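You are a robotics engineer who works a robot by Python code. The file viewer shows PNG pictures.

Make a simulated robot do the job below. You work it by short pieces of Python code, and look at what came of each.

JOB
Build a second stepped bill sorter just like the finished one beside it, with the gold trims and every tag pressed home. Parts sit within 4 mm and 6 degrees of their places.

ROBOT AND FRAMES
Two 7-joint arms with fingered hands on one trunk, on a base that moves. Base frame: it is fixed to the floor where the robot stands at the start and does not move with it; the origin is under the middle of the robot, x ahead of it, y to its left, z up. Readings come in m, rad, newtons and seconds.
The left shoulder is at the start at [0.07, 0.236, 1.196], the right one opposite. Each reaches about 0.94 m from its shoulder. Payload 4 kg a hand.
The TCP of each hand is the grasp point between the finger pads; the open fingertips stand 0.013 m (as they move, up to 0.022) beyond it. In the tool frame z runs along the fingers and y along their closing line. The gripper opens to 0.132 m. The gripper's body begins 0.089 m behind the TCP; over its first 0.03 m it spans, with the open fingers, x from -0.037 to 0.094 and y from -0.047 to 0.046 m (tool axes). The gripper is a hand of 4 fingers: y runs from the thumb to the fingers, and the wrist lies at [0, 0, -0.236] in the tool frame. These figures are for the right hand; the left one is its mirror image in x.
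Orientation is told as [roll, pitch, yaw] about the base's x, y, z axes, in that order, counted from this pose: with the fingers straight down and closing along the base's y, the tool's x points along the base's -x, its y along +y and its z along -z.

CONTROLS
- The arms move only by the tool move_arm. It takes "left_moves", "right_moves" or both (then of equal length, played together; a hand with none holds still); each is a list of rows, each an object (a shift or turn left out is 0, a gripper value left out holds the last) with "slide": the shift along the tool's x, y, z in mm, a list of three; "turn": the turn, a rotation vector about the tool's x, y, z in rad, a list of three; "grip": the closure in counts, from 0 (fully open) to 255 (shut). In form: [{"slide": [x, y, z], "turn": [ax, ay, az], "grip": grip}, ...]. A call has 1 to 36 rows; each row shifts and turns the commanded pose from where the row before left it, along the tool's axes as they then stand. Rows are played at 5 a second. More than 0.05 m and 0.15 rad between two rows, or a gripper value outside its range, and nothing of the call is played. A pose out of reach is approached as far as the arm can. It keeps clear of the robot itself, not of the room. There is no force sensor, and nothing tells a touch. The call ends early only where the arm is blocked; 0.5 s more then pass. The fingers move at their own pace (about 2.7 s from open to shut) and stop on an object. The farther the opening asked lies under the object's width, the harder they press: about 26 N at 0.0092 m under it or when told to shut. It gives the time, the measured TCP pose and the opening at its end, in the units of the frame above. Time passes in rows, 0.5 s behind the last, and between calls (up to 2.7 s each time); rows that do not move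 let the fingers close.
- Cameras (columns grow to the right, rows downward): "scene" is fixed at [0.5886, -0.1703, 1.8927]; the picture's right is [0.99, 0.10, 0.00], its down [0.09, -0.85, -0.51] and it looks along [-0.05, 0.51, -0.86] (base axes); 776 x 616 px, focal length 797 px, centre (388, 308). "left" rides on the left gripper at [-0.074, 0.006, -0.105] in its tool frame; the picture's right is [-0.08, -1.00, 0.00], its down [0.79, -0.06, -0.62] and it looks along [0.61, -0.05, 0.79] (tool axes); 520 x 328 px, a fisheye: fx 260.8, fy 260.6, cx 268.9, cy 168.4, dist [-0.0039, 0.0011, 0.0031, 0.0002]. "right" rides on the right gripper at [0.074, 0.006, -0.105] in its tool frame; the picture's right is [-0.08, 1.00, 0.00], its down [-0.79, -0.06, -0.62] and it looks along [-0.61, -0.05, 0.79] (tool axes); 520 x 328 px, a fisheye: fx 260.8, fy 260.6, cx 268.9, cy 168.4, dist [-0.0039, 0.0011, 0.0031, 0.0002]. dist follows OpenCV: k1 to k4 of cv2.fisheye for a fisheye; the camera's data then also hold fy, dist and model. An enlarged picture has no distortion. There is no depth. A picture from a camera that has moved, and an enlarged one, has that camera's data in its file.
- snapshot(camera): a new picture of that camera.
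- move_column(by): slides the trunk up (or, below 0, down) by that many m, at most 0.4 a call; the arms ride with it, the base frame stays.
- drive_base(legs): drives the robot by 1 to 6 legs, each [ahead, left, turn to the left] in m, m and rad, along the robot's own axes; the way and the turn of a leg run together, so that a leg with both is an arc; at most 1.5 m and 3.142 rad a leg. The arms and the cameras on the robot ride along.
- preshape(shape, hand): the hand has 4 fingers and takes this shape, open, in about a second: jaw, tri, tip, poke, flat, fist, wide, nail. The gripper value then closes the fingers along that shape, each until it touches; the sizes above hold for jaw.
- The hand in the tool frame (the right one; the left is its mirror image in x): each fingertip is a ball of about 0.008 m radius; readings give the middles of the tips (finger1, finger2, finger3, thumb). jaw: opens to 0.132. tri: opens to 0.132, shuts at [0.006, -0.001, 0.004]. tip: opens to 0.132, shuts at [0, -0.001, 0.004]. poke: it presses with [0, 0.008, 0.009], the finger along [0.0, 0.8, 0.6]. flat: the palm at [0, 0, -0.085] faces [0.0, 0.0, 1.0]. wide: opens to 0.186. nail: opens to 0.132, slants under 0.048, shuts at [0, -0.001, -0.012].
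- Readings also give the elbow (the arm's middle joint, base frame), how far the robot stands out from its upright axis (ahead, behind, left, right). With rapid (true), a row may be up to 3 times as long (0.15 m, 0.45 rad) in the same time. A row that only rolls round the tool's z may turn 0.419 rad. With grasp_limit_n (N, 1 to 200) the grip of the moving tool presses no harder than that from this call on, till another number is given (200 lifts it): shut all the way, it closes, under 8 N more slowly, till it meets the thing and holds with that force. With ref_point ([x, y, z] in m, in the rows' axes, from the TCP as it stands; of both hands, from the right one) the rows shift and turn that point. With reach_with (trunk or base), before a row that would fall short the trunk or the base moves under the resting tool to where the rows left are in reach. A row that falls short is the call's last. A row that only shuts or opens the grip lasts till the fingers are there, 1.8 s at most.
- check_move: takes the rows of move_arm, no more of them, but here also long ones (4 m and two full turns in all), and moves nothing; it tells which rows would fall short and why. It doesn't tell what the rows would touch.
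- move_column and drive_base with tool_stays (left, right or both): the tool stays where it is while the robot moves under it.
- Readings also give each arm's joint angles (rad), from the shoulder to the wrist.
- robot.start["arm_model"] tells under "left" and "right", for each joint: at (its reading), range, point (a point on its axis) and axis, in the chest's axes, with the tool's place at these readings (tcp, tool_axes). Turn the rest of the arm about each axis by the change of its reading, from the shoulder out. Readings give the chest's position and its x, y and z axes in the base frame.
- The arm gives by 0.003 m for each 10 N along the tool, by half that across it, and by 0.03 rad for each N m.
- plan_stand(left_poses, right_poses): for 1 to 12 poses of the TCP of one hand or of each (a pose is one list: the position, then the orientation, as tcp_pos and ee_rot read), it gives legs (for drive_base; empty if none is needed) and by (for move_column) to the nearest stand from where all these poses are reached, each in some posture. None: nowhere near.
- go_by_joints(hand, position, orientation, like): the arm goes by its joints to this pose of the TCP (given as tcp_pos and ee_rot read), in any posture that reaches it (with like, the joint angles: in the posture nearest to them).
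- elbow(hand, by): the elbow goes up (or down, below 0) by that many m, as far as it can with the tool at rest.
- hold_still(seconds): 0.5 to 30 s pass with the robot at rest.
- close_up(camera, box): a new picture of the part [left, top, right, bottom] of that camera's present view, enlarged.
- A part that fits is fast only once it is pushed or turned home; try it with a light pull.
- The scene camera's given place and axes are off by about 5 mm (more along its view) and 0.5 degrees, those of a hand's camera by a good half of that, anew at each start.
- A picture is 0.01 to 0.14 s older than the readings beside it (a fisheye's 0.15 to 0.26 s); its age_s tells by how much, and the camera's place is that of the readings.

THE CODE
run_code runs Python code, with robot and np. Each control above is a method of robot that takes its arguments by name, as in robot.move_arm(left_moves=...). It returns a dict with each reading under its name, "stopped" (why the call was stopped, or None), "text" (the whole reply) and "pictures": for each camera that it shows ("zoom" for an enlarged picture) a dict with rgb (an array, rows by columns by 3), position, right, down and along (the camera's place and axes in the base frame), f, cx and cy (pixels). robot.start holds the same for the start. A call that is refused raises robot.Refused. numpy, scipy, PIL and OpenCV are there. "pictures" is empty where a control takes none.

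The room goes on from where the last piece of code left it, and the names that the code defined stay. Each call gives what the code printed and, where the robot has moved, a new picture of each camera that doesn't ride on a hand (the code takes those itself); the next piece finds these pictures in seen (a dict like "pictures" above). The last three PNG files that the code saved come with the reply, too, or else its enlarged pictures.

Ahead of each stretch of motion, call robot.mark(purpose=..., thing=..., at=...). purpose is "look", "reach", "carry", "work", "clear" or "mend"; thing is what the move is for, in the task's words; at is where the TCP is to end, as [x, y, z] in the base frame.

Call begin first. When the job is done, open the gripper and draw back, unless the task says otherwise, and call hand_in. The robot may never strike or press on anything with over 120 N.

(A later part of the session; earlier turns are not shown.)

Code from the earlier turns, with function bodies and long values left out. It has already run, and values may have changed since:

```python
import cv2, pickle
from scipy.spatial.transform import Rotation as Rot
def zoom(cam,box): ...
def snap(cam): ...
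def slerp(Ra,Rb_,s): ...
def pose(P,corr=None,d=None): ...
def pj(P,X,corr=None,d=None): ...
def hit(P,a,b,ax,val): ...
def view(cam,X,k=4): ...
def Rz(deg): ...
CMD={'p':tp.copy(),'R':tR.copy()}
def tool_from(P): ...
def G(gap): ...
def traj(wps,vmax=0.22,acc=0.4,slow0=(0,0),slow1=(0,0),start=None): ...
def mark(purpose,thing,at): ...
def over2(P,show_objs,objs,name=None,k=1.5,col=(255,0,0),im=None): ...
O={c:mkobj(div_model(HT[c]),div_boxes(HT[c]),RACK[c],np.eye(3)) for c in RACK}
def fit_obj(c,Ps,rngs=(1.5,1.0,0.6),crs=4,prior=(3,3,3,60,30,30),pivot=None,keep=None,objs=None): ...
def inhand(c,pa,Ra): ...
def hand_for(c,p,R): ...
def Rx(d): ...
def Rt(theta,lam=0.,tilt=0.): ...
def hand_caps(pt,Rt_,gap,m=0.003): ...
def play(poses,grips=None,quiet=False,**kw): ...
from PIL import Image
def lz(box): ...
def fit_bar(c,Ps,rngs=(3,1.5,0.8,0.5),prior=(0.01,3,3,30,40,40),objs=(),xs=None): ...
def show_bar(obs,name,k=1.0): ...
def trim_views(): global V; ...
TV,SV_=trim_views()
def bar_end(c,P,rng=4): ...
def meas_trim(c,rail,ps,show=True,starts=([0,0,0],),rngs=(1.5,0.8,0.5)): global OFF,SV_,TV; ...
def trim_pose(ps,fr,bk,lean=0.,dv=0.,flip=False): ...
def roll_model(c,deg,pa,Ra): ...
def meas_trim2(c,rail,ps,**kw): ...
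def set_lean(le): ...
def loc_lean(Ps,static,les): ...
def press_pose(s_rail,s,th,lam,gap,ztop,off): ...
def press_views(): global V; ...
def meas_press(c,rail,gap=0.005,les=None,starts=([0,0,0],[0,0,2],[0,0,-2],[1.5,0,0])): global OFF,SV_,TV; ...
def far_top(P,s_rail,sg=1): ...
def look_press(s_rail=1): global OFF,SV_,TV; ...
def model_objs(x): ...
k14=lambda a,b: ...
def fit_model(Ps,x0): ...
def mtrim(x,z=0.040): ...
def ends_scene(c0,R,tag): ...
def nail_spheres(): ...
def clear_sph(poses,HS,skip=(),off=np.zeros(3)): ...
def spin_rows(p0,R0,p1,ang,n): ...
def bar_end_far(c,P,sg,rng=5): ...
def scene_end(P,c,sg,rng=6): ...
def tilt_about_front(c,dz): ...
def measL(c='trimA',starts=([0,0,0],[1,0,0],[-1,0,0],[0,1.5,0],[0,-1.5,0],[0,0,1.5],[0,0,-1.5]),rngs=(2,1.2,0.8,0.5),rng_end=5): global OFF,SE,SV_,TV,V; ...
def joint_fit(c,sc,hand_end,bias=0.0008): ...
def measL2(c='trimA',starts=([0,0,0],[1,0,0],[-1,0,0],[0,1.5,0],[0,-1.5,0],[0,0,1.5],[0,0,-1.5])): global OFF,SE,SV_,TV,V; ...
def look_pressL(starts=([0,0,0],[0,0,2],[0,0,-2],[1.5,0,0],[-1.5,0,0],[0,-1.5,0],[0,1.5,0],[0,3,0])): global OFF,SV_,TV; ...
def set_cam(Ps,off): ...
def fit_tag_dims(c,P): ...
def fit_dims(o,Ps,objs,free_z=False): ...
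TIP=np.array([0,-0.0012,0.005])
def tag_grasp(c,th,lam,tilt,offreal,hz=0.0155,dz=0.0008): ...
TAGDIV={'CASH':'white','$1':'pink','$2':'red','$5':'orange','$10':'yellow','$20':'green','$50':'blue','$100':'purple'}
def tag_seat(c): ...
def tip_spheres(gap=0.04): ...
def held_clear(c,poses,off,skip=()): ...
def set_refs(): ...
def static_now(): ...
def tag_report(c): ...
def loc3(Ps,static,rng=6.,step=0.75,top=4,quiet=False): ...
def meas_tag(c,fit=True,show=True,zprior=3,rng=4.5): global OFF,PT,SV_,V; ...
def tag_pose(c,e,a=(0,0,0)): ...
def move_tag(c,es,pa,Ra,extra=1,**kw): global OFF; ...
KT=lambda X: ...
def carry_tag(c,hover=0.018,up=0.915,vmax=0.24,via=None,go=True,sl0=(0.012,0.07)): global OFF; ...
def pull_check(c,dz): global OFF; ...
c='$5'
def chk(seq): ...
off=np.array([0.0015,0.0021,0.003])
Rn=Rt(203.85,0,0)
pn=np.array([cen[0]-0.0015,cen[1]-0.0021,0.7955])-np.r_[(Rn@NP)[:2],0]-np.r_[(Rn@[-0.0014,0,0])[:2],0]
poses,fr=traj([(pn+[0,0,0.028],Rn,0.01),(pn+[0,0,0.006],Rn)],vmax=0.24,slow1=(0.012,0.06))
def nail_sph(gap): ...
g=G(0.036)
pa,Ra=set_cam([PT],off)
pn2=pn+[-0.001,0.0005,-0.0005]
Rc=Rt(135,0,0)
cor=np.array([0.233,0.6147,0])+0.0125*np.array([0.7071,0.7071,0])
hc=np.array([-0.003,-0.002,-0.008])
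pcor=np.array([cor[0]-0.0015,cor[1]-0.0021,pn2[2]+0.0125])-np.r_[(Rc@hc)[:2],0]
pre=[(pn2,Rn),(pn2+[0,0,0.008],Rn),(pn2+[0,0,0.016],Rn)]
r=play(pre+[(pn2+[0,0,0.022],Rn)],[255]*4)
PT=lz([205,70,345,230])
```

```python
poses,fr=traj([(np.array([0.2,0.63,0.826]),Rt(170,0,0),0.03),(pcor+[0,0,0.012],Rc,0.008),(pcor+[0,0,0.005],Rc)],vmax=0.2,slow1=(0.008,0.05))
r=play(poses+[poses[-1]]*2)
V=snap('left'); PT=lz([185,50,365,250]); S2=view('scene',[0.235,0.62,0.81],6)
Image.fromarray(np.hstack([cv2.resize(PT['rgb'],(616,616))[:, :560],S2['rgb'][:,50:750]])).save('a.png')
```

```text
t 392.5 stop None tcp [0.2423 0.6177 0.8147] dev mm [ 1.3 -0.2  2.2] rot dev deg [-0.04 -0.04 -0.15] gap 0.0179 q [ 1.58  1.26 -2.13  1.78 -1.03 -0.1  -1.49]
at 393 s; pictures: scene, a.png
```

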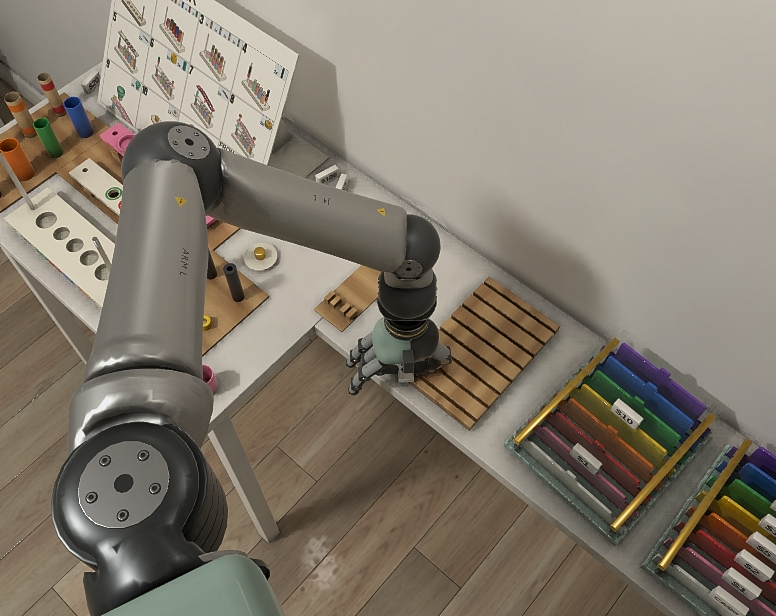

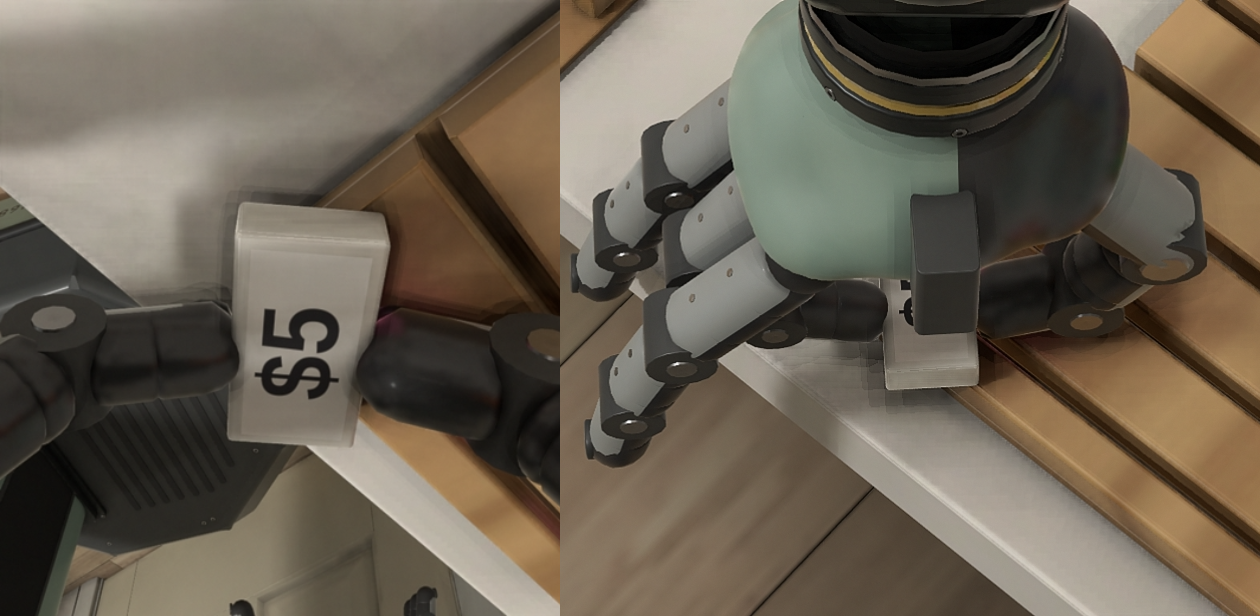

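```python
A=hit(S2,375,368,2,0.8285); Bq=hit(S2,467,366,2,0.8285); e=np.array([-0.7071,0.7071,0]); cen=(A+Bq)/2+0.021*e
d=cen-np.array([0.233,0.6147,cen[2]]); print(A,Bq,cen,'inside',d@[0.7071,0.7071,0],'along',d@e)
pa,Ra=set_cam([PT],off); PT['caps']=[]
O[c]['R']=Rz(-45)@Rx(90); O[c]['p']=pa+Ra@hc-O[c]['R']@[0,0,0.011]
fit_obj(c,[PT],crs=4,rngs=(1.2,0.7,0.4),prior=(3,3,3,30,30,30),pivot=(0,0,0.011)); cen2=O[c]['p']+O[c]['R']@[0,0,0.011]; print(cen2)
d=cen2-np.array([0.233,0.6147,cen2[2]]); print('inside',d@[0.7071,0.7071,0],'along',d@e)
k=PT['rgb'].shape[0]/616; print(hit(PT,420*k,150*k,2,0.812),hit(PT,443*k,120*k,2,0.812),hit(PT,360*k,430*k,2,0.812),hit(PT,555*k,600*k,2,0.812))
```

```text
[0.2488 0.5985 0.8285] [0.2653 0.6139 0.8285] [0.2422 0.6211 0.8285] inside 0.011036867532581277 along -0.0019999765022565012
fit $5 [0.2483 0.6322 0.824 ] rot deg xyz [ 90.19  -0.28 -45.47] [(61, 0.04)]
[0.2405 0.6245 0.824 ]
inside 0.012209734333725596 along 0.0016237971251348497
[0.232  0.6564 0.812 ] [0.2304 0.6616 0.812 ] [0.2728 0.6137 0.812 ] [0.3525 0.6156 0.812 ]
at 393 s; pictures: none, as the robot has not moved
```

```python
pd=CMD['p']+[0,0,-0.0068]
g=G(0.040)
r=play([(pd+[0,0,0.003],Rc),(pd,Rc),(pd,Rc),(pd,Rc),(pd,Rc),(pd,Rc)],[None,None,None,g,g,g])
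O[c]['R']=Rz(-45.4)@Rx(90); cen=np.array([cen2[0],cen2[1],0.8175]); O[c]['p']=cen-O[c]['R']@[0,0,0.011]
R5=Rt(224.6,0,-45); pin5=O[c]['p']+O[c]['R']@[0,0,0.0145]
pup=np.array([0.235,0.615,0.86])
poses,fr=traj([(pd+[0,0,0.02],Rc,0.012),(pup,Rt(170,0,-12))],vmax=0.24,slow0=(0.008,0.06))
r=play(poses,[G(0.06)]*len(poses))
r=robot.preshape(shape='tip',hand='left')
S2=view('scene',[0.235,0.62,0.81],6); over2(S2,[O[c]],O.values(),'a.png',k=1);
```

```text
t 395.2 stop None tcp [0.2417 0.6176 0.8119] dev mm [ 0.7 -0.3  6.2] rot dev deg [ 0.49 -0.65 -0.03] gap 0.0424 q [ 1.57  1.27 -2.13  1.78 -1.01 -0.11 -1.5 ]
t 397.3 stop None tcp [0.2359 0.6149 0.8617] dev mm [ 0.9 -0.1  1.7] rot dev deg [-0.12 -0.01  0.24] gap 0.0607 q [ 1.6   1.44 -2.    1.78 -1.08  0.1  -1.03]
at 398 s; pictures: scene, a.png
```

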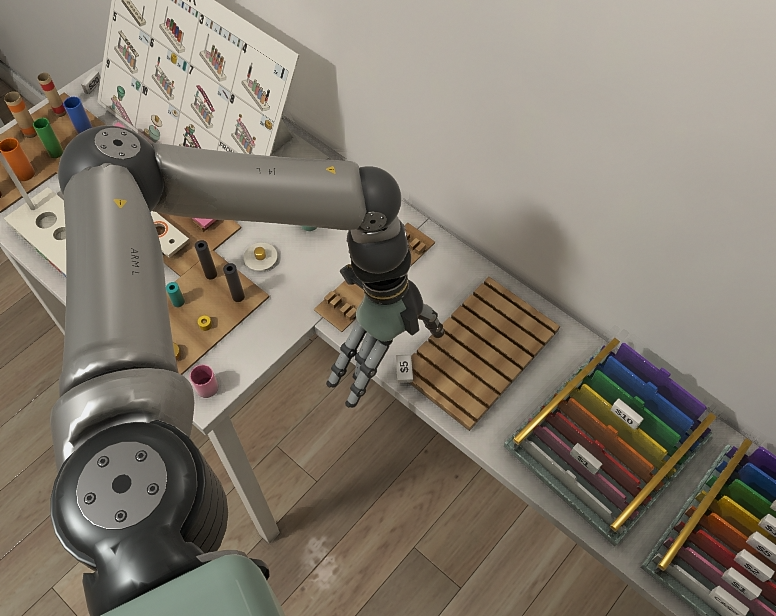

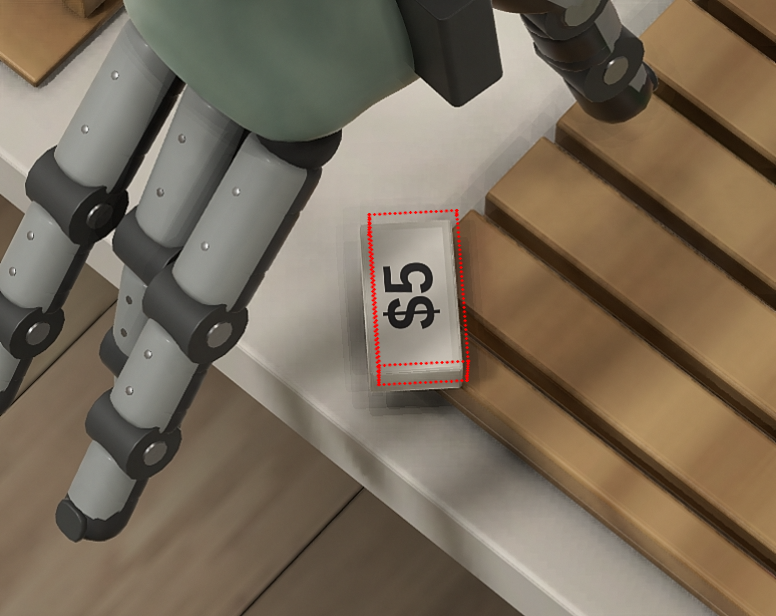

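```python
fit_obj(c,[S2],crs=0,rngs=(2.5,1.5,0.8),prior=(5,5,0.1,1,60,1),pivot=(0,0,0.011))
yaw5=np.degrees(np.arctan2(O[c]['R'][1,0],O[c]['R'][0,0])); R5=Rt(270+yaw5,0,-45); pin5=O[c]['p']+O[c]['R']@[0,0,0.0145]
off=np.array([0.0015,0.0015,0.003])
pg=pin5-R5@TIP-off; ph=pg-0.022*R5[:,2]
poses,fr=traj([(ph-0.015*R5[:,2]+[0,0,0.005],R5,0.01),(ph,R5)],vmax=0.2,slow1=(0.01,0.06))
g=G(0.058)
print(len(poses),clear_sph(poses,tip_spheres(0.1),off=off),clear_sph([(ph,R5),(pg,R5)],tip_spheres(0.058),off=off))
mark('reach','$5 tag',pg)
r=play(poses+[poses[-1]]*2,[g]*(len(poses)+2))
V=snap('left'); PT=lz([215,70,335,190]); pa,Ra=set_cam([PT],off); PT['caps']=[]
over2(PT,[O[c]],O.values(),'a.png',k=1.2);
```

```text
fit $5 [0.2483 0.6287 0.8175] rot deg xyz [ 90.    -0.   -45.12] [(85, 0.16)]
13 {} {'bars': 6.9, '$5': 6.3, 'shelf': 9.6}
t 401.4 stop None tcp [0.2257 0.6018 0.8345] dev mm [ 1.8 -0.8  0.9] rot dev deg [ 0.01 -0.36 -0.31] gap 0.0582 q [ 1.3   1.76 -2.25  1.95  0.08  0.07 -0.44]
at 401 s; pictures: scene, a.png
```

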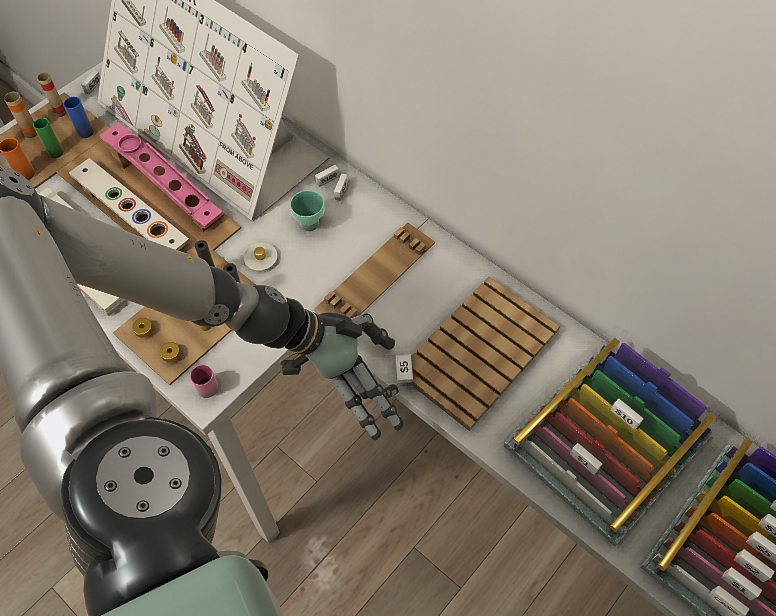

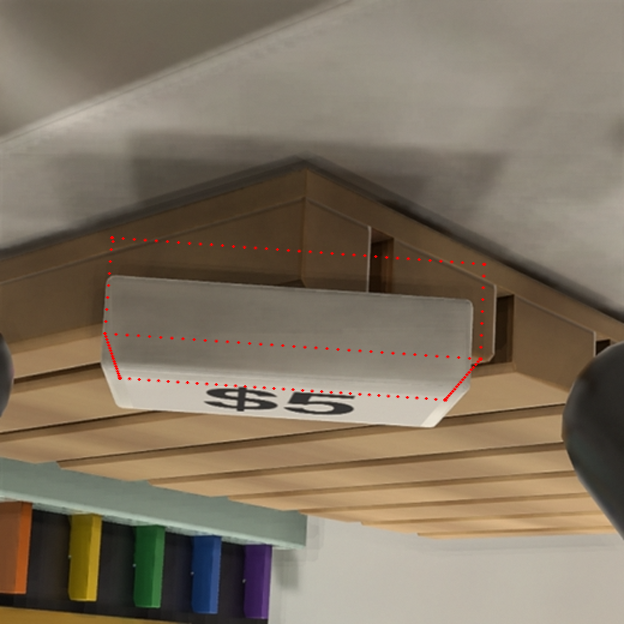

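```python
O[c]['p']=O[c]['p']+[0,0,0.004]
fit_obj(c,[PT],crs=3,rngs=(1.2,0.7,0.4),prior=(4,4,4,5,40,5),pivot=(0,0,0.011))
PW=lz([175,95,375,225]); PW['d']=PT['d']; tips=np.array(r['left_fingertips'])
im=over2(PW,[O[c]],O.values(),k=2.0)
C_,R_=pose(PW)
for t,rad in ((tips[1],0.008),(tips[3],0.0095)):
    X=pa+Ra@(t+[-0.0014,0,0]); d=(X-C_)/np.linalg.norm(X-C_); e1=np.cross(d,[0,0,1]); e1/=np.linalg.norm(e1); e2=np.cross(d,e1)
    for a in np.linspace(0,2*np.pi,50):
        q=(pj(PW,X+rad*(np.cos(a)*e1+np.sin(a)*e2))+.5)*2-.5; cv2.circle(im,(int(q[0]),int(q[1])),1,(0,255,0),-1)
Image.fromarray(im[200:850]).save('a.png'); print(tips)
```

```text
fit $5 [0.2509 0.6306 0.8207] rot deg xyz [ 90.03   0.   -45.07] [(64, 0.08)]
[[-0.0233  0.1026 -0.0121]
 [-0.0006  0.0373  0.0046]
 [ 0.023   0.1025 -0.0116]
 [-0.0001 -0.0394  0.0028]]
at 401 s; pictures: a.png
```

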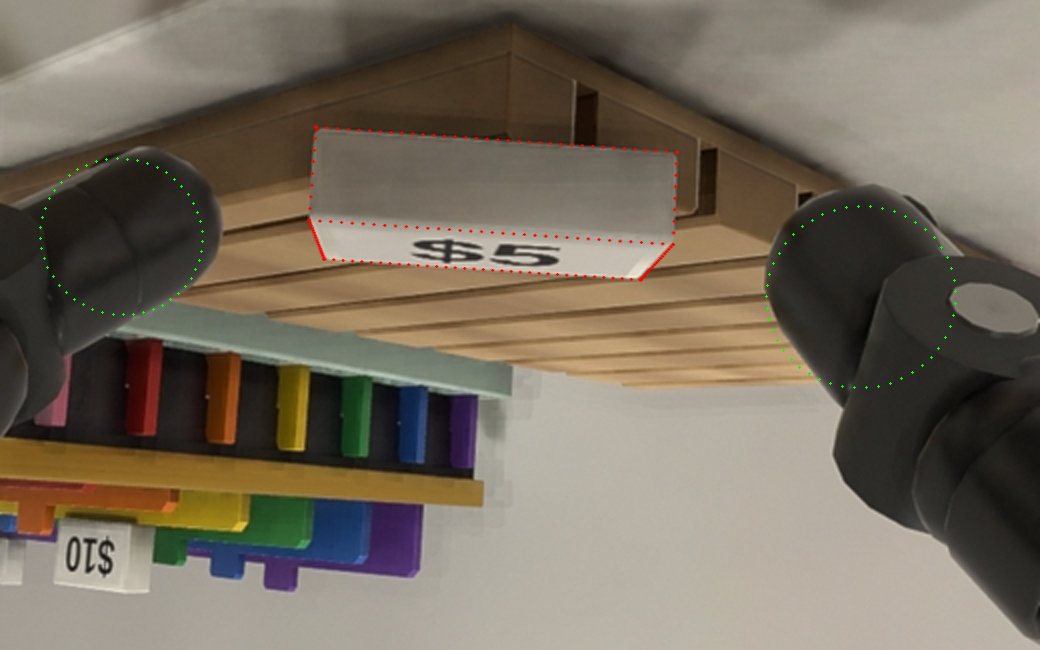

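```python
TIPR=np.array([-0.0014,-0.002,0.0065])
pin5=O[c]['p']+O[c]['R']@[0,0,0.0145]
pg=CMD['p']+(pin5-(pa+Ra@TIPR)); print((pg-CMD['p'])*1e3)
poses,fr=traj([(pg,R5)],vmax=0.07)
r=play(poses+[poses[-1]]*2,[g]*(len(poses)+2))
V=snap('left'); PT=lz([215,85,335,205]); pa,Ra=set_cam([PT],off); PT['caps']=[]
fit_obj(c,[PT],crs=3,rngs=(1.2,0.7,0.4),prior=(3,3,3,5,40,5),pivot=(0,0,0.011))
print('real pinch in tag',O[c]['R'].T@(pa+Ra@TIPR-O[c]['p'])*1e3)
over2(PT,[O[c]],O.values(),'a.png',k=1.2);
```

```text
[ 13.7826  12.503  -10.5869]
t 402.4 stop None tcp [0.2386 0.6142 0.8234] dev mm [ 0.9 -0.9  0.4] rot dev deg [ 0.01 -0.36 -0.31] gap 0.0582 q [ 1.22  1.68 -2.21  1.92  0.13  0.04 -0.4 ]
fit $5 [0.2504 0.6312 0.821 ] rot deg xyz [ 90.03   0.01 -45.11] [(64, 0.07)]
real pinch in tag [ 0.9281 -0.2459 14.5056]
at 402 s; pictures: scene, a.png
```

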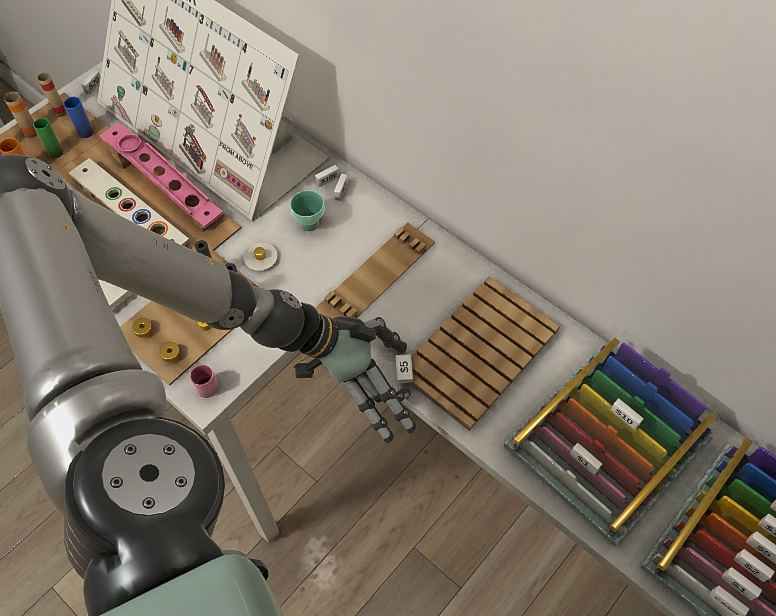

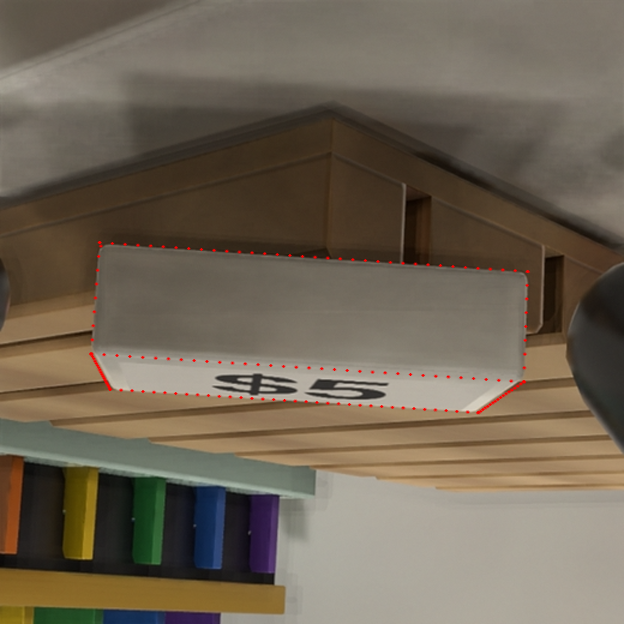

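```python
p1=CMD['p']-0.0007*R5[:,1]
r=play([(p1,R5)]*3,[255]*3,grasp_limit_n=24); print(r['left_fingertips'])
V=snap('left'); PT=lz([215,85,335,205]); pa,Ra=set_cam([PT],off); PT['caps']=[]
fit_obj(c,[PT],crs=3,rngs=(1.2,0.7,0.4),prior=(3,3,3,40,40,20),pivot=(0,0,0.011),keep=KT); inhand(c,pa,Ra)
print('real pinch in tag',O[c]['R'].T@(pa+Ra@TIPR-O[c]['p'])*1e3)
over2(PT,[O[c]],O.values(),'a.png',k=1.2);
```

```text
t 404.5 stop None tcp [0.239  0.6156 0.8236] dev mm [ 1.9 -0.   0.6] rot dev deg [ 0.01 -0.36 -0.42] gap 0.0372 q [ 1.23  1.68 -2.21  1.92  0.13  0.04 -0.4 ]
[[-0.0233, 0.087, -0.0016], [-0.0007, 0.0251, 0.0048], [0.0229, 0.0891, -0.0003], [-0.0006, -0.0285, 0.0031]]
fit $5 [0.251  0.6301 0.8211] rot deg xyz [ 90.2    0.23 -45.08] [(63, 0.08)]
pinch in part [ 1.   1.7 14.7] rel rot [90.72 44.58  0.42]
real pinch in tag [-0.6977 -0.6886 14.2398]
at 405 s; pictures: scene, a.png
```

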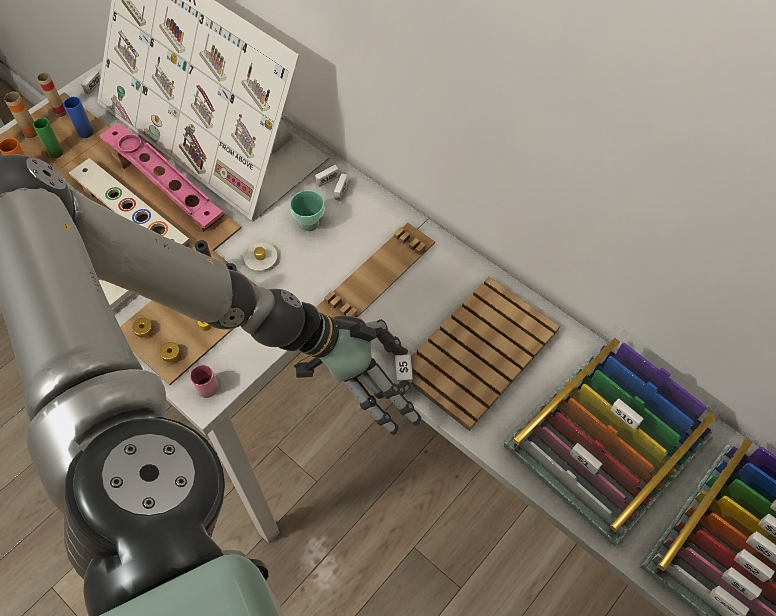

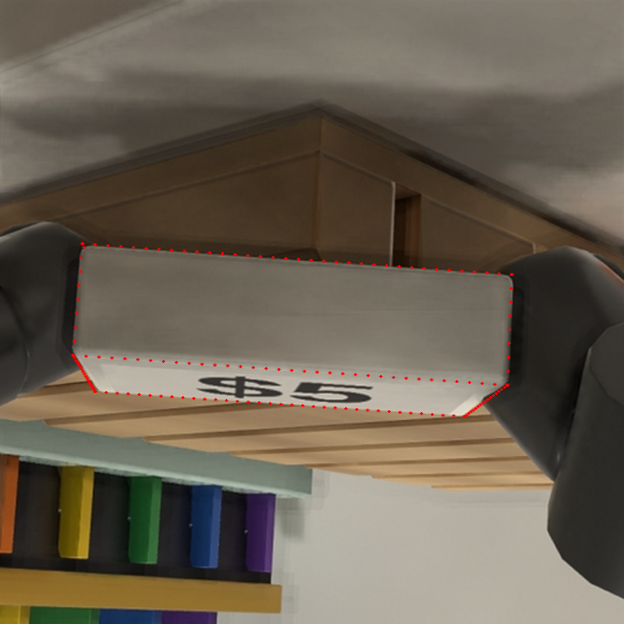

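```python
ps,Rs5=tag_seat(c)
cands=[hand_for(c,ps+[0,0,0.018],Rs5@Rz(a)) for a in (0,180)]
ph,Rh=[x for x in cands if x[1][1,2]>0][0]; print(ph,Rh)
OFF5=np.array([0.0012,0.002,0.002]); ph=ph-OFF5
p0,R0=CMD['p'].copy(),CMD['R']
def roll_path(R0,R1,sgn,s):
    Rm=R1@Rz(-sgn*150); 
    return slerp(R0,Rm,s)@Rz(sgn*150*s)
for sgn in (-1,1):
    Pw=[p0+[0,0,0.04],np.array([0.27,0.635,0.92]),np.array([0.35,0.66,0.955]),np.array([0.44,0.69,0.96]),ph+[-0.005,0,0.04],ph]
    ss=[0,0.2,0.5,0.8,1,1]
    wps=[(p,roll_path(R0,Rh,sgn,s),0.03) for p,s in zip(Pw,ss)]
    poses,fr=traj(wps,vmax=0.24,slow0=(0.01,0.07),slow1=(0.015,0.06))
    print(sgn,len(poses),clear_sph(poses[2:],tip_spheres(0.04),skip=[c],off=OFF5),held_clear(c,poses[2:],OFF5),chk(poses+[(ph-[0,0,0.025],Rh)]) if len(poses)<36 else '')
    if sgn==-1: posesA=poses
```

```text
[0.5306 0.7159 0.8964] [[-0.0501 -0.9979  0.0415]
 [-0.7077  0.0648  0.7036]
 [-0.7048  0.0059 -0.7094]]
-1 30 {} {'orange': 8.7} every row is in reach
1 24 {} {'orange': 8.7} every row is in reach
at 405 s; pictures: scene
```

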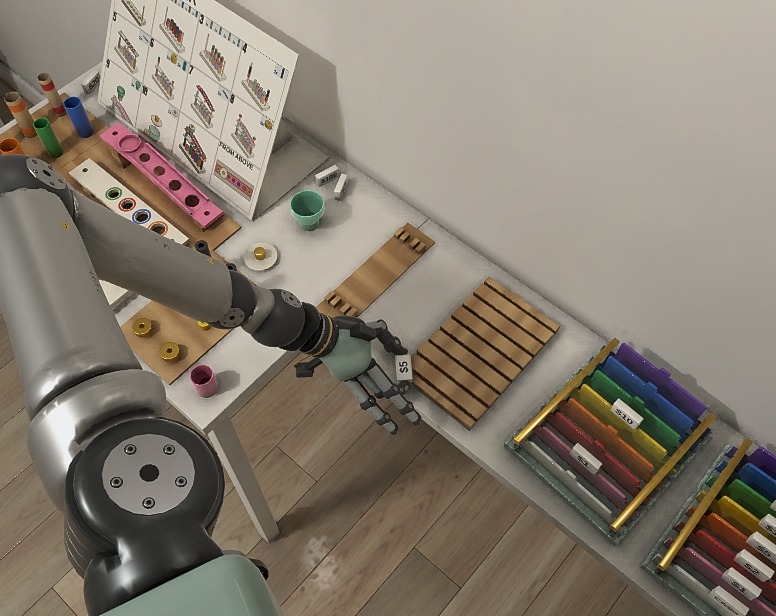

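```python
print(clear_sph([(ph,Rh),(ph-[0,0,0.018],Rh)],tip_spheres(0.04),skip=[c],off=OFF5))
mark('carry','$5 tag',ph-[0,0,0.018])
r=play(poses+[poses[-1]]*2)
OFF=OFF5.copy()
def tag_pose(c,e,a=(0,0,0)):
    pt,R_=tag_seat(c); R=R_@Rot.from_euler('xyz',a,degrees=True).as_matrix()
    if (R[:,0]@O[c]['R'][:,0])<0: R=R@Rz(180)
    return pt+R_@np.array(e)*1e-3,R
pa,Ra=meas_tag(c,rng=6,zprior=1.0); print(OFF)
```

```text
{'orange': 6.7, 'red': 7.9, 'railL': 4.8, 'trimA': 0.1}
t 409.9 stop None tcp [0.5303 0.7147 0.8958] dev mm [0.9 0.8 1.4] rot dev deg [-0.19 -0.16  0.14] gap 0.037 q [ 1.4   0.66 -1.83  1.86 -1.17 -1.01 -1.7 ]
loc [(797, [0.8, 0.4, -0.2]), (665, [-0.7, 0.5, -0.2]), (623, [2.2, 0.3, -0.2]), (600, [-3.0, 0.7, -0.2])] n 1241 med 0.10 deg [-0.21  0.03  0.19]
fit $5 [0.5317 0.7189 0.8765] rot deg xyz [  0.37   0.09 176.01] [(62, 0.06)]
pinch in part [ 0.9  1.6 14.6] rel rot [-44.49   1.85 -91.22]
$5 rel. seat mm [-0.31 -1.85 15.9 ] deg [-0.01  0.07  0.17]
[ 0.0008  0.0004 -0.0002]
at 410 s; pictures: scene, a.png
```

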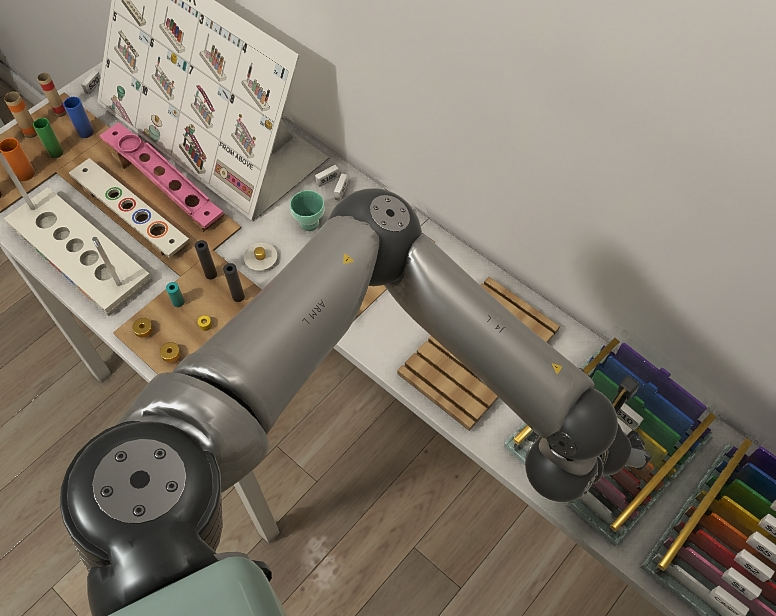

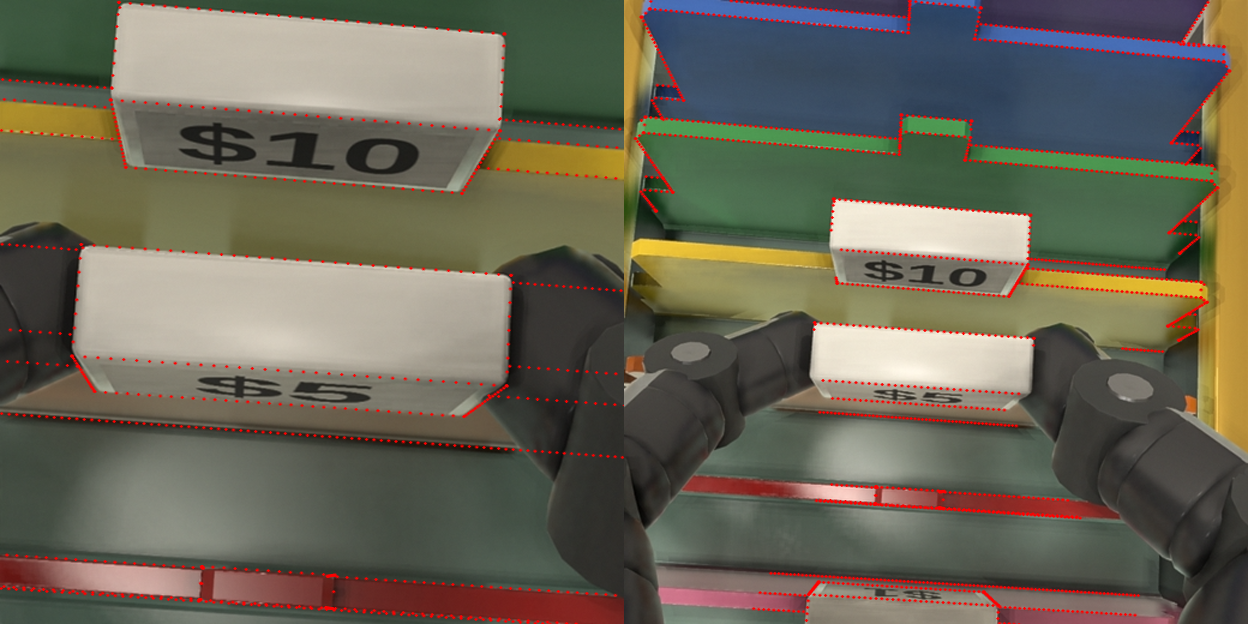

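```python
r=move_tag(c,[(0,-0.6,14.2),(0,0.2,12.8),(0,0.2,12.0)],pa,Ra,extra=2)
pa,Ra=meas_tag(c,rng=3,zprior=1.0); print(OFF)
```

```text
clear {}
t 411.0 stop None tcp [0.53   0.7164 0.892 ] dev mm [0.2 0.5 1.5] rot dev deg [-0.29 -0.1  -0.14] gap 0.037 q [ 1.4   0.67 -1.84  1.86 -1.13 -1.   -1.74]
loc [(778, [0.0, 0.4, 0.8]), (767, [0.1, 0.5, 0.7]), (632, [2.3, 0.3, 0.7]), (577, [4.2, 0.2, 0.7])] n 1188 med 0.11 deg [-0.24 -0.12 -0.17]
fit $5 [0.5314 0.7209 0.8736] rot deg xyz [  0.41   0.24 175.45] [(59, 0.05)]
pinch in part [ 0.9  1.7 14.5] rel rot [-44.29   2.24 -91.45]
$5 rel. seat mm [-0.73  0.14 13.03] deg [ 0.02  0.21 -0.39]
[0.     0.0004 0.0008]
at 411 s; pictures: scene, a.png
```

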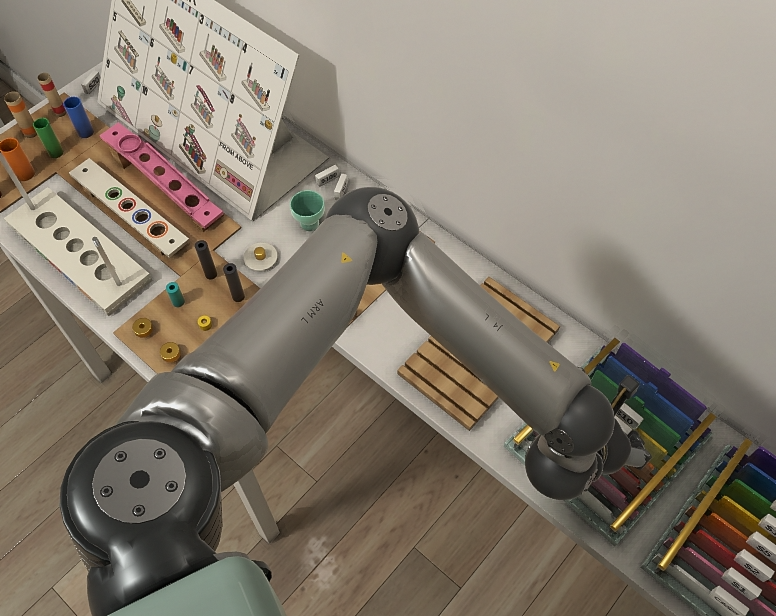

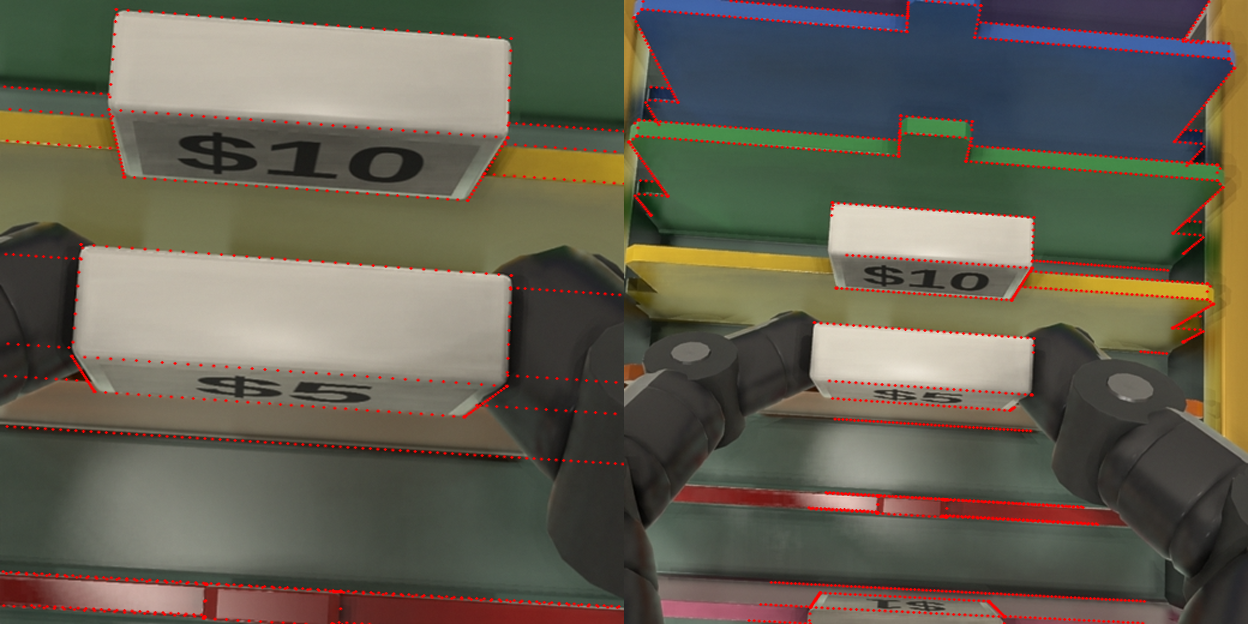

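```python
mark('work','$5 tag onto the orange tab',hand_for(c,*tag_pose(c,(0,0,0)))[0]-OFF)
r=move_tag(c,[(0,0.2,11.5),(0,0.2,10),(0,0.2,8.5),(0,0.2,6.5)],pa,Ra,extra=2)
pa,Ra=meas_tag(c,rng=4.5,zprior=1.0); print(OFF)
```

```text
clear {}
t 412.3 stop None tcp [0.532  0.7154 0.8851] dev mm [ 1.3 -0.4  1.1] rot dev deg [-0.09 -0.13 -0.03] gap 0.037 q [ 1.39  0.65 -1.84  1.84 -1.13 -1.02 -1.73]
loc [(732, [0.3, -0.8, 0.8]), (606, [-1.2, -0.7, 0.8]), (586, [2.5, -1.0, 0.8]), (554, [4.3, -1.1, 0.8])] n 1128 med 0.11 deg [ 0.04  0.09 -0.03]
fit $5 [0.5325 0.7203 0.867 ] rot deg xyz [ -1.45  -0.15 176.08] [(57, 0.08)]
pinch in part [ 0.9  1.9 14.6] rel rot [-44.91   3.44 -90.92]
$5 rel. seat mm [ 0.33 -0.31  6.51] deg [-1.83 -0.18  0.24]
[ 0.0003 -0.0008  0.0008]
at 412 s; pictures: scene, a.png
```

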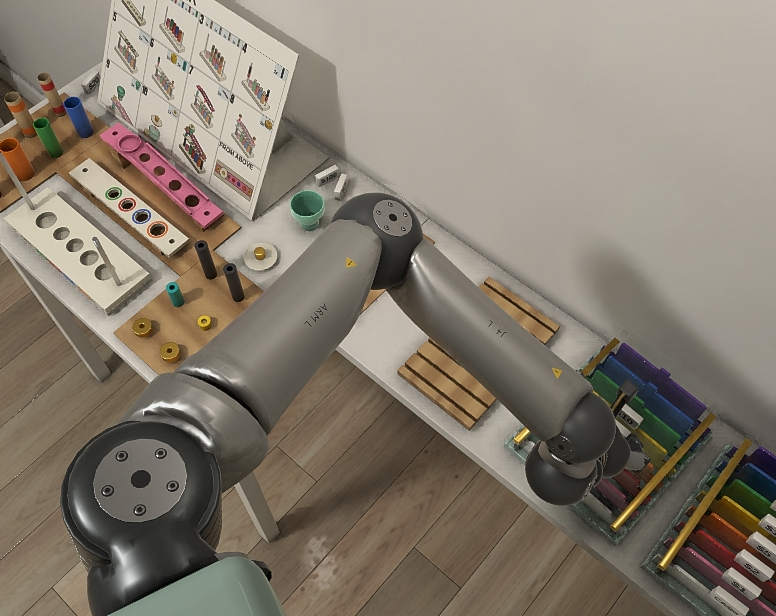

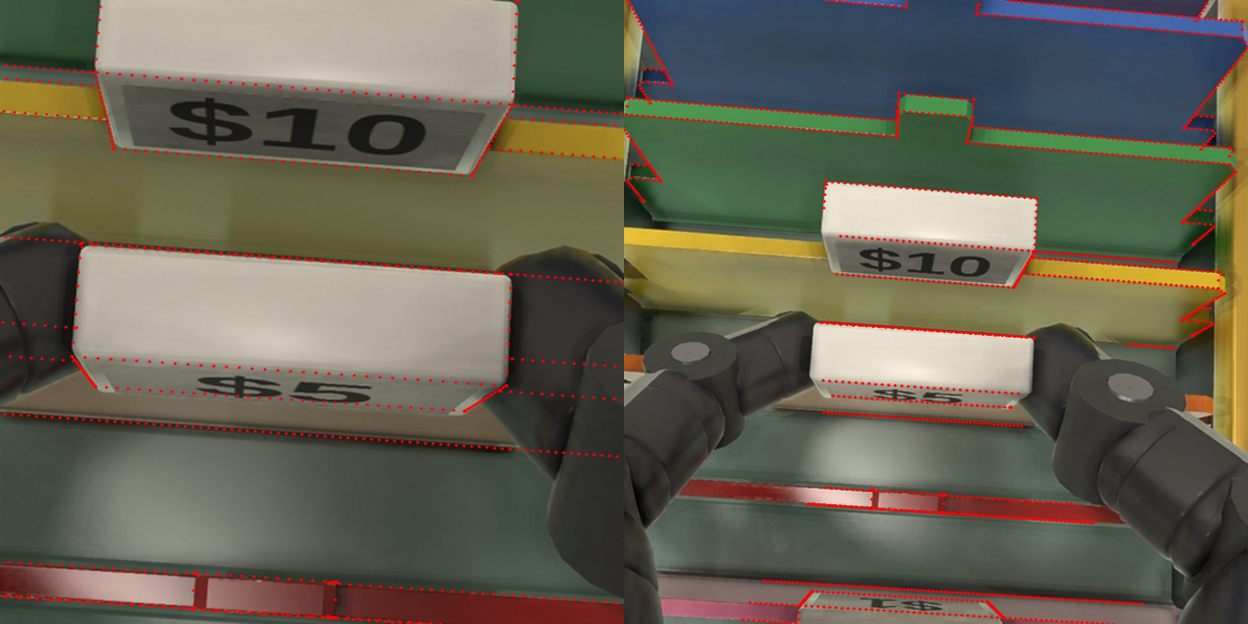

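```python
OFF0=OFF.copy(); p0,R0=CMD['p'].copy(),CMD['R']
r=play([(p0+np.array([0,dv,-dz])*1e-3,R0) for dv,dz in ((0.5,2.5),(0.7,5.5),(1.0,8.5),(1.4,11),(1.8,13),(1.8,13),(1.8,13))]); print(r['left_fingertips'])
OFF=OFF0+[0,-0.001,0.005]
pa,Ra=meas_tag(c,rng=4.5,zprior=2); print(OFF)
```

```text
t 413.8 stop None tcp [0.5312 0.7185 0.8773] dev mm [0.5 0.9 6.3] rot dev deg [0.45 0.12 0.14] gap 0.0371 q [ 1.38  0.64 -1.86  1.81 -1.09 -1.03 -1.76]
[[-0.0234, 0.0776, 0.003], [-0.0007, 0.0251, 0.0048], [0.0229, 0.087, 0.0002], [0.0009, -0.0269, 0.0029]]
loc [(701, [0.7, -0.3, 6.2]), (582, [-0.8, -0.1, 6.2]), (563, [2.9, -0.4, 6.2]), (531, [-3.0, 0.0, 6.2])] n 1034 med 0.10 deg [0.42 0.27 0.16]
fit $5 [0.5324 0.7228 0.8601] rot deg xyz [ -1.14  -0.31 176.17] [(59, 0.07)]
pinch in part [ 0.5  2.  13.9] rel rot [-45.46   2.88 -90.84]
$5 rel. seat mm [ 0.09  2.22 -0.45] deg [-1.52 -0.33  0.33]
[ 0.0007 -0.0003  0.0062]
at 414 s; pictures: scene, a.png
```

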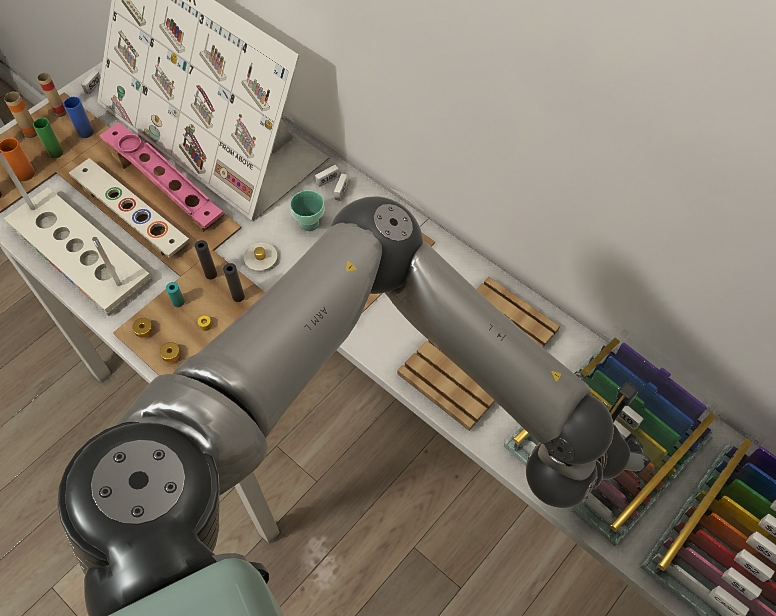

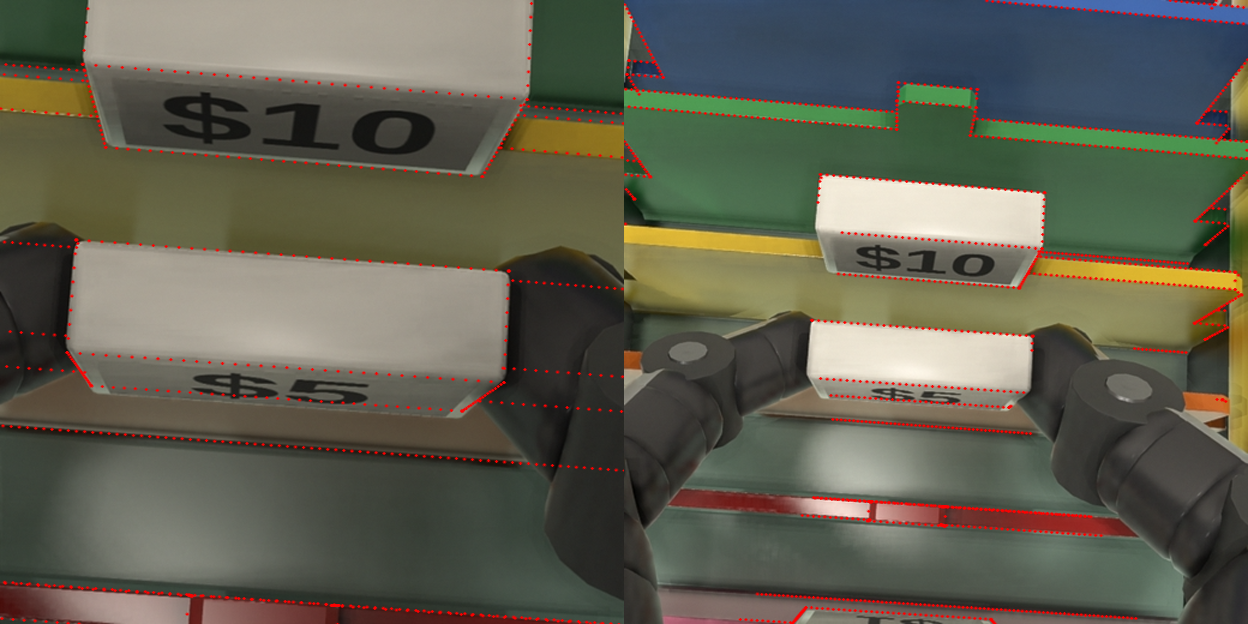

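```python
p0,R0=CMD['p'].copy(),CMD['R']
mark('work','$5 tag (light pull check)',p0+[0,-0.002,0.008])
r=play([(p0+np.array([0,dv,dz])*1e-3,R0) for dv,dz in ((-1.2,0.3),(-1.9,2),(-1.9,5.5),(-1.7,8.2),(-1.7,8.2),(-1.7,8.2))])
OFF=OFF0.copy()
pa,Ra=meas_tag(c,rng=4.5,zprior=2); print(OFF)
d=TAGDIV[c]; pk=(O[d]['p'].copy(),O[d]['R'].copy())
SS=[view('scene',O[d]['p']+[0.05,0,0.04],6)]
for P in SV_+[PT]: P['caps']=hand_caps(*tool_from(P),0.04,0.002)
fit_obj(d,SV_+[PT],rngs=(0.9,0.5),crs=0,prior=(0.3,0.2,3,30,3,3),pivot=(0,0,0.005),keep=lambda X:X[:,2]>0.012)
print('divider moved',(O[d]['p']-pk[0])*1e3); tag_report(c); O[d]['p'],O[d]['R']=pk
```

```text
t 415.1 stop None tcp [0.5333 0.7155 0.8797] dev mm [ 2.6 -0.4  0.5] rot dev deg [-0.13  0.04  0.07] gap 0.0372 q [ 1.38  0.65 -1.85  1.83 -1.11 -1.02 -1.75]
loc [(686, [0.5, 0.3, -0.2]), (578, [-1.0, 0.4, -0.3]), (565, [2.8, 0.2, -0.3]), (535, [-3.1, 0.6, -0.3])] n 1103 med 0.12 deg [-0.05  0.1  -0.06]
fit $5 [0.5324 0.7215 0.8614] rot deg xyz [ -1.51  -0.11 175.95] [(59, 0.07)]
pinch in part [ 0.7  1.8 14.4] rel rot [-44.77   3.52 -91.01]
$5 rel. seat mm [0.22 0.91 0.83] deg [-1.9  -0.13  0.11]
[ 0.0005  0.0003 -0.0002]
fit orange [0.5322 0.7202 0.8035] rot deg xyz [-0.3  -0.02 -4.16] [(9, 0.04), (11, 0.05)]
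divider moved [0.0234 0.0047 0.9694]
$5 rel. seat mm [ 0.19  1.   -0.14] deg [-1.81 -0.13  0.12]
at 415 s; pictures: scene, a.png
```

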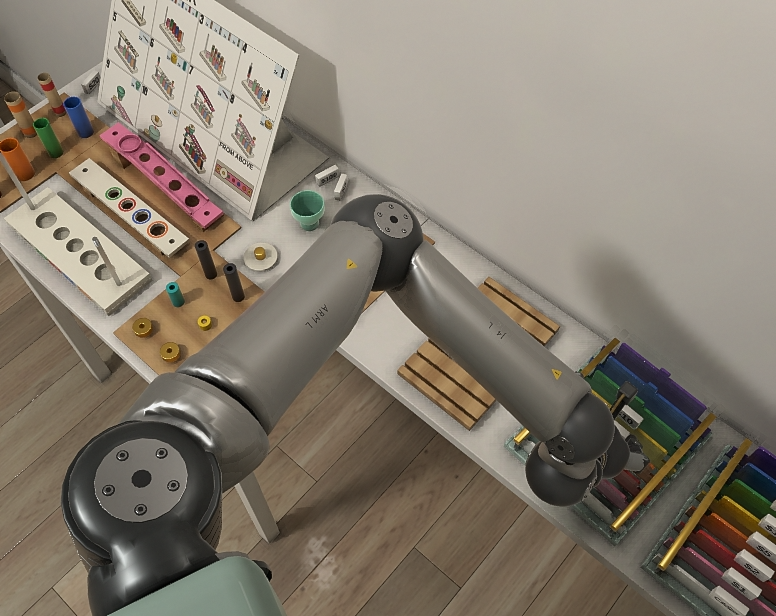

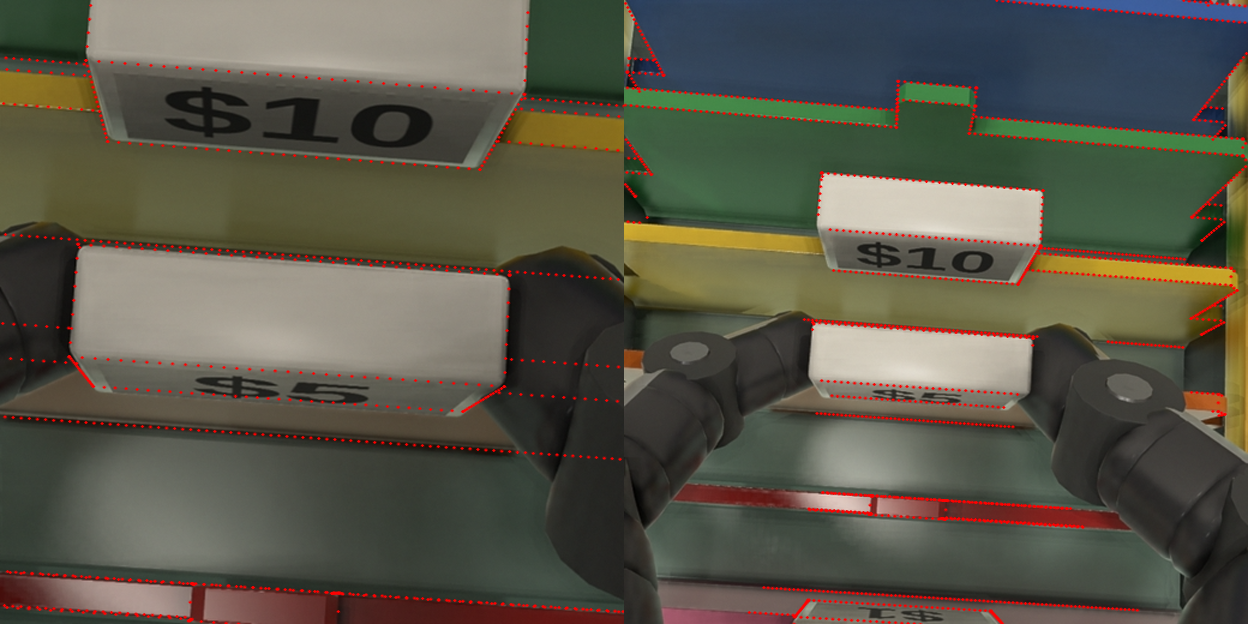

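```python
def ends(): return [zoom('left',b)['rgb'] for b in ([120,130,200,210],[340,130,420,210],[235,150,315,200])]
A0=ends()
p0,R0=CMD['p'].copy(),CMD['R']
r=play([(p0+[0,0,0.002],R0)]*3)
A1=ends()
Image.fromarray(np.vstack([np.hstack([cv2.resize(a,(420,420)) for a in A]) for A in (A0,A1)])).save('b.png')
pa,Ra=meas_tag(c,rng=3,zprior=2,show=False); print(OFF)
for P in SV_+[PT]: P['caps']=hand_caps(*tool_from(P),0.04,0.002)
O[d]['p']=pk[0]+[0,0,0.0015]
fit_obj(d,SV_+[PT],rngs=(0.9,0.5),crs=0,prior=(0.3,0.2,3,30,3,3),pivot=(0,0,0.005),keep=lambda X:X[:,2]>0.012)
print('divider moved',(O[d]['p']-pk[0])*1e3); tag_report(c); O[d]['p'],O[d]['R']=pk
```

```text
t 415.8 stop None tcp [0.5317 0.7163 0.882 ] dev mm [1.  0.4 0.8] rot dev deg [-0.13  0.08 -0.  ] gap 0.0372 q [ 1.38  0.65 -1.84  1.83 -1.12 -1.02 -1.74]
loc [(710, [0.5, -0.5, 0.5]), (613, [-1.0, -0.4, 0.4]), (591, [2.7, -0.7, 0.4]), (426, [0.3, -1.1, 1.5])] n 1122 med 0.11 deg [-0.01  0.1  -0.06]
fit $5 [0.5324 0.7207 0.8639] rot deg xyz [ -1.97  -0.1  175.77] [(58, 0.06)]
pinch in part [ 0.7  1.7 14.6] rel rot [-44.77   3.98 -91.19]
$5 rel. seat mm [0.26 0.13 3.37] deg [-2.36 -0.12 -0.07]
[ 0.0005 -0.0005  0.0005]
fit orange [0.5322 0.7202 0.8042] rot deg xyz [-0.09 -0.02 -4.16] [(3, 0.05), (3, 0.09)]
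divider moved [0.0081 0.0215 1.672 ]
$5 rel. seat mm [0.26 0.43 1.69] deg [-2.06 -0.12 -0.07]
at 416 s; pictures: scene, b.png
```

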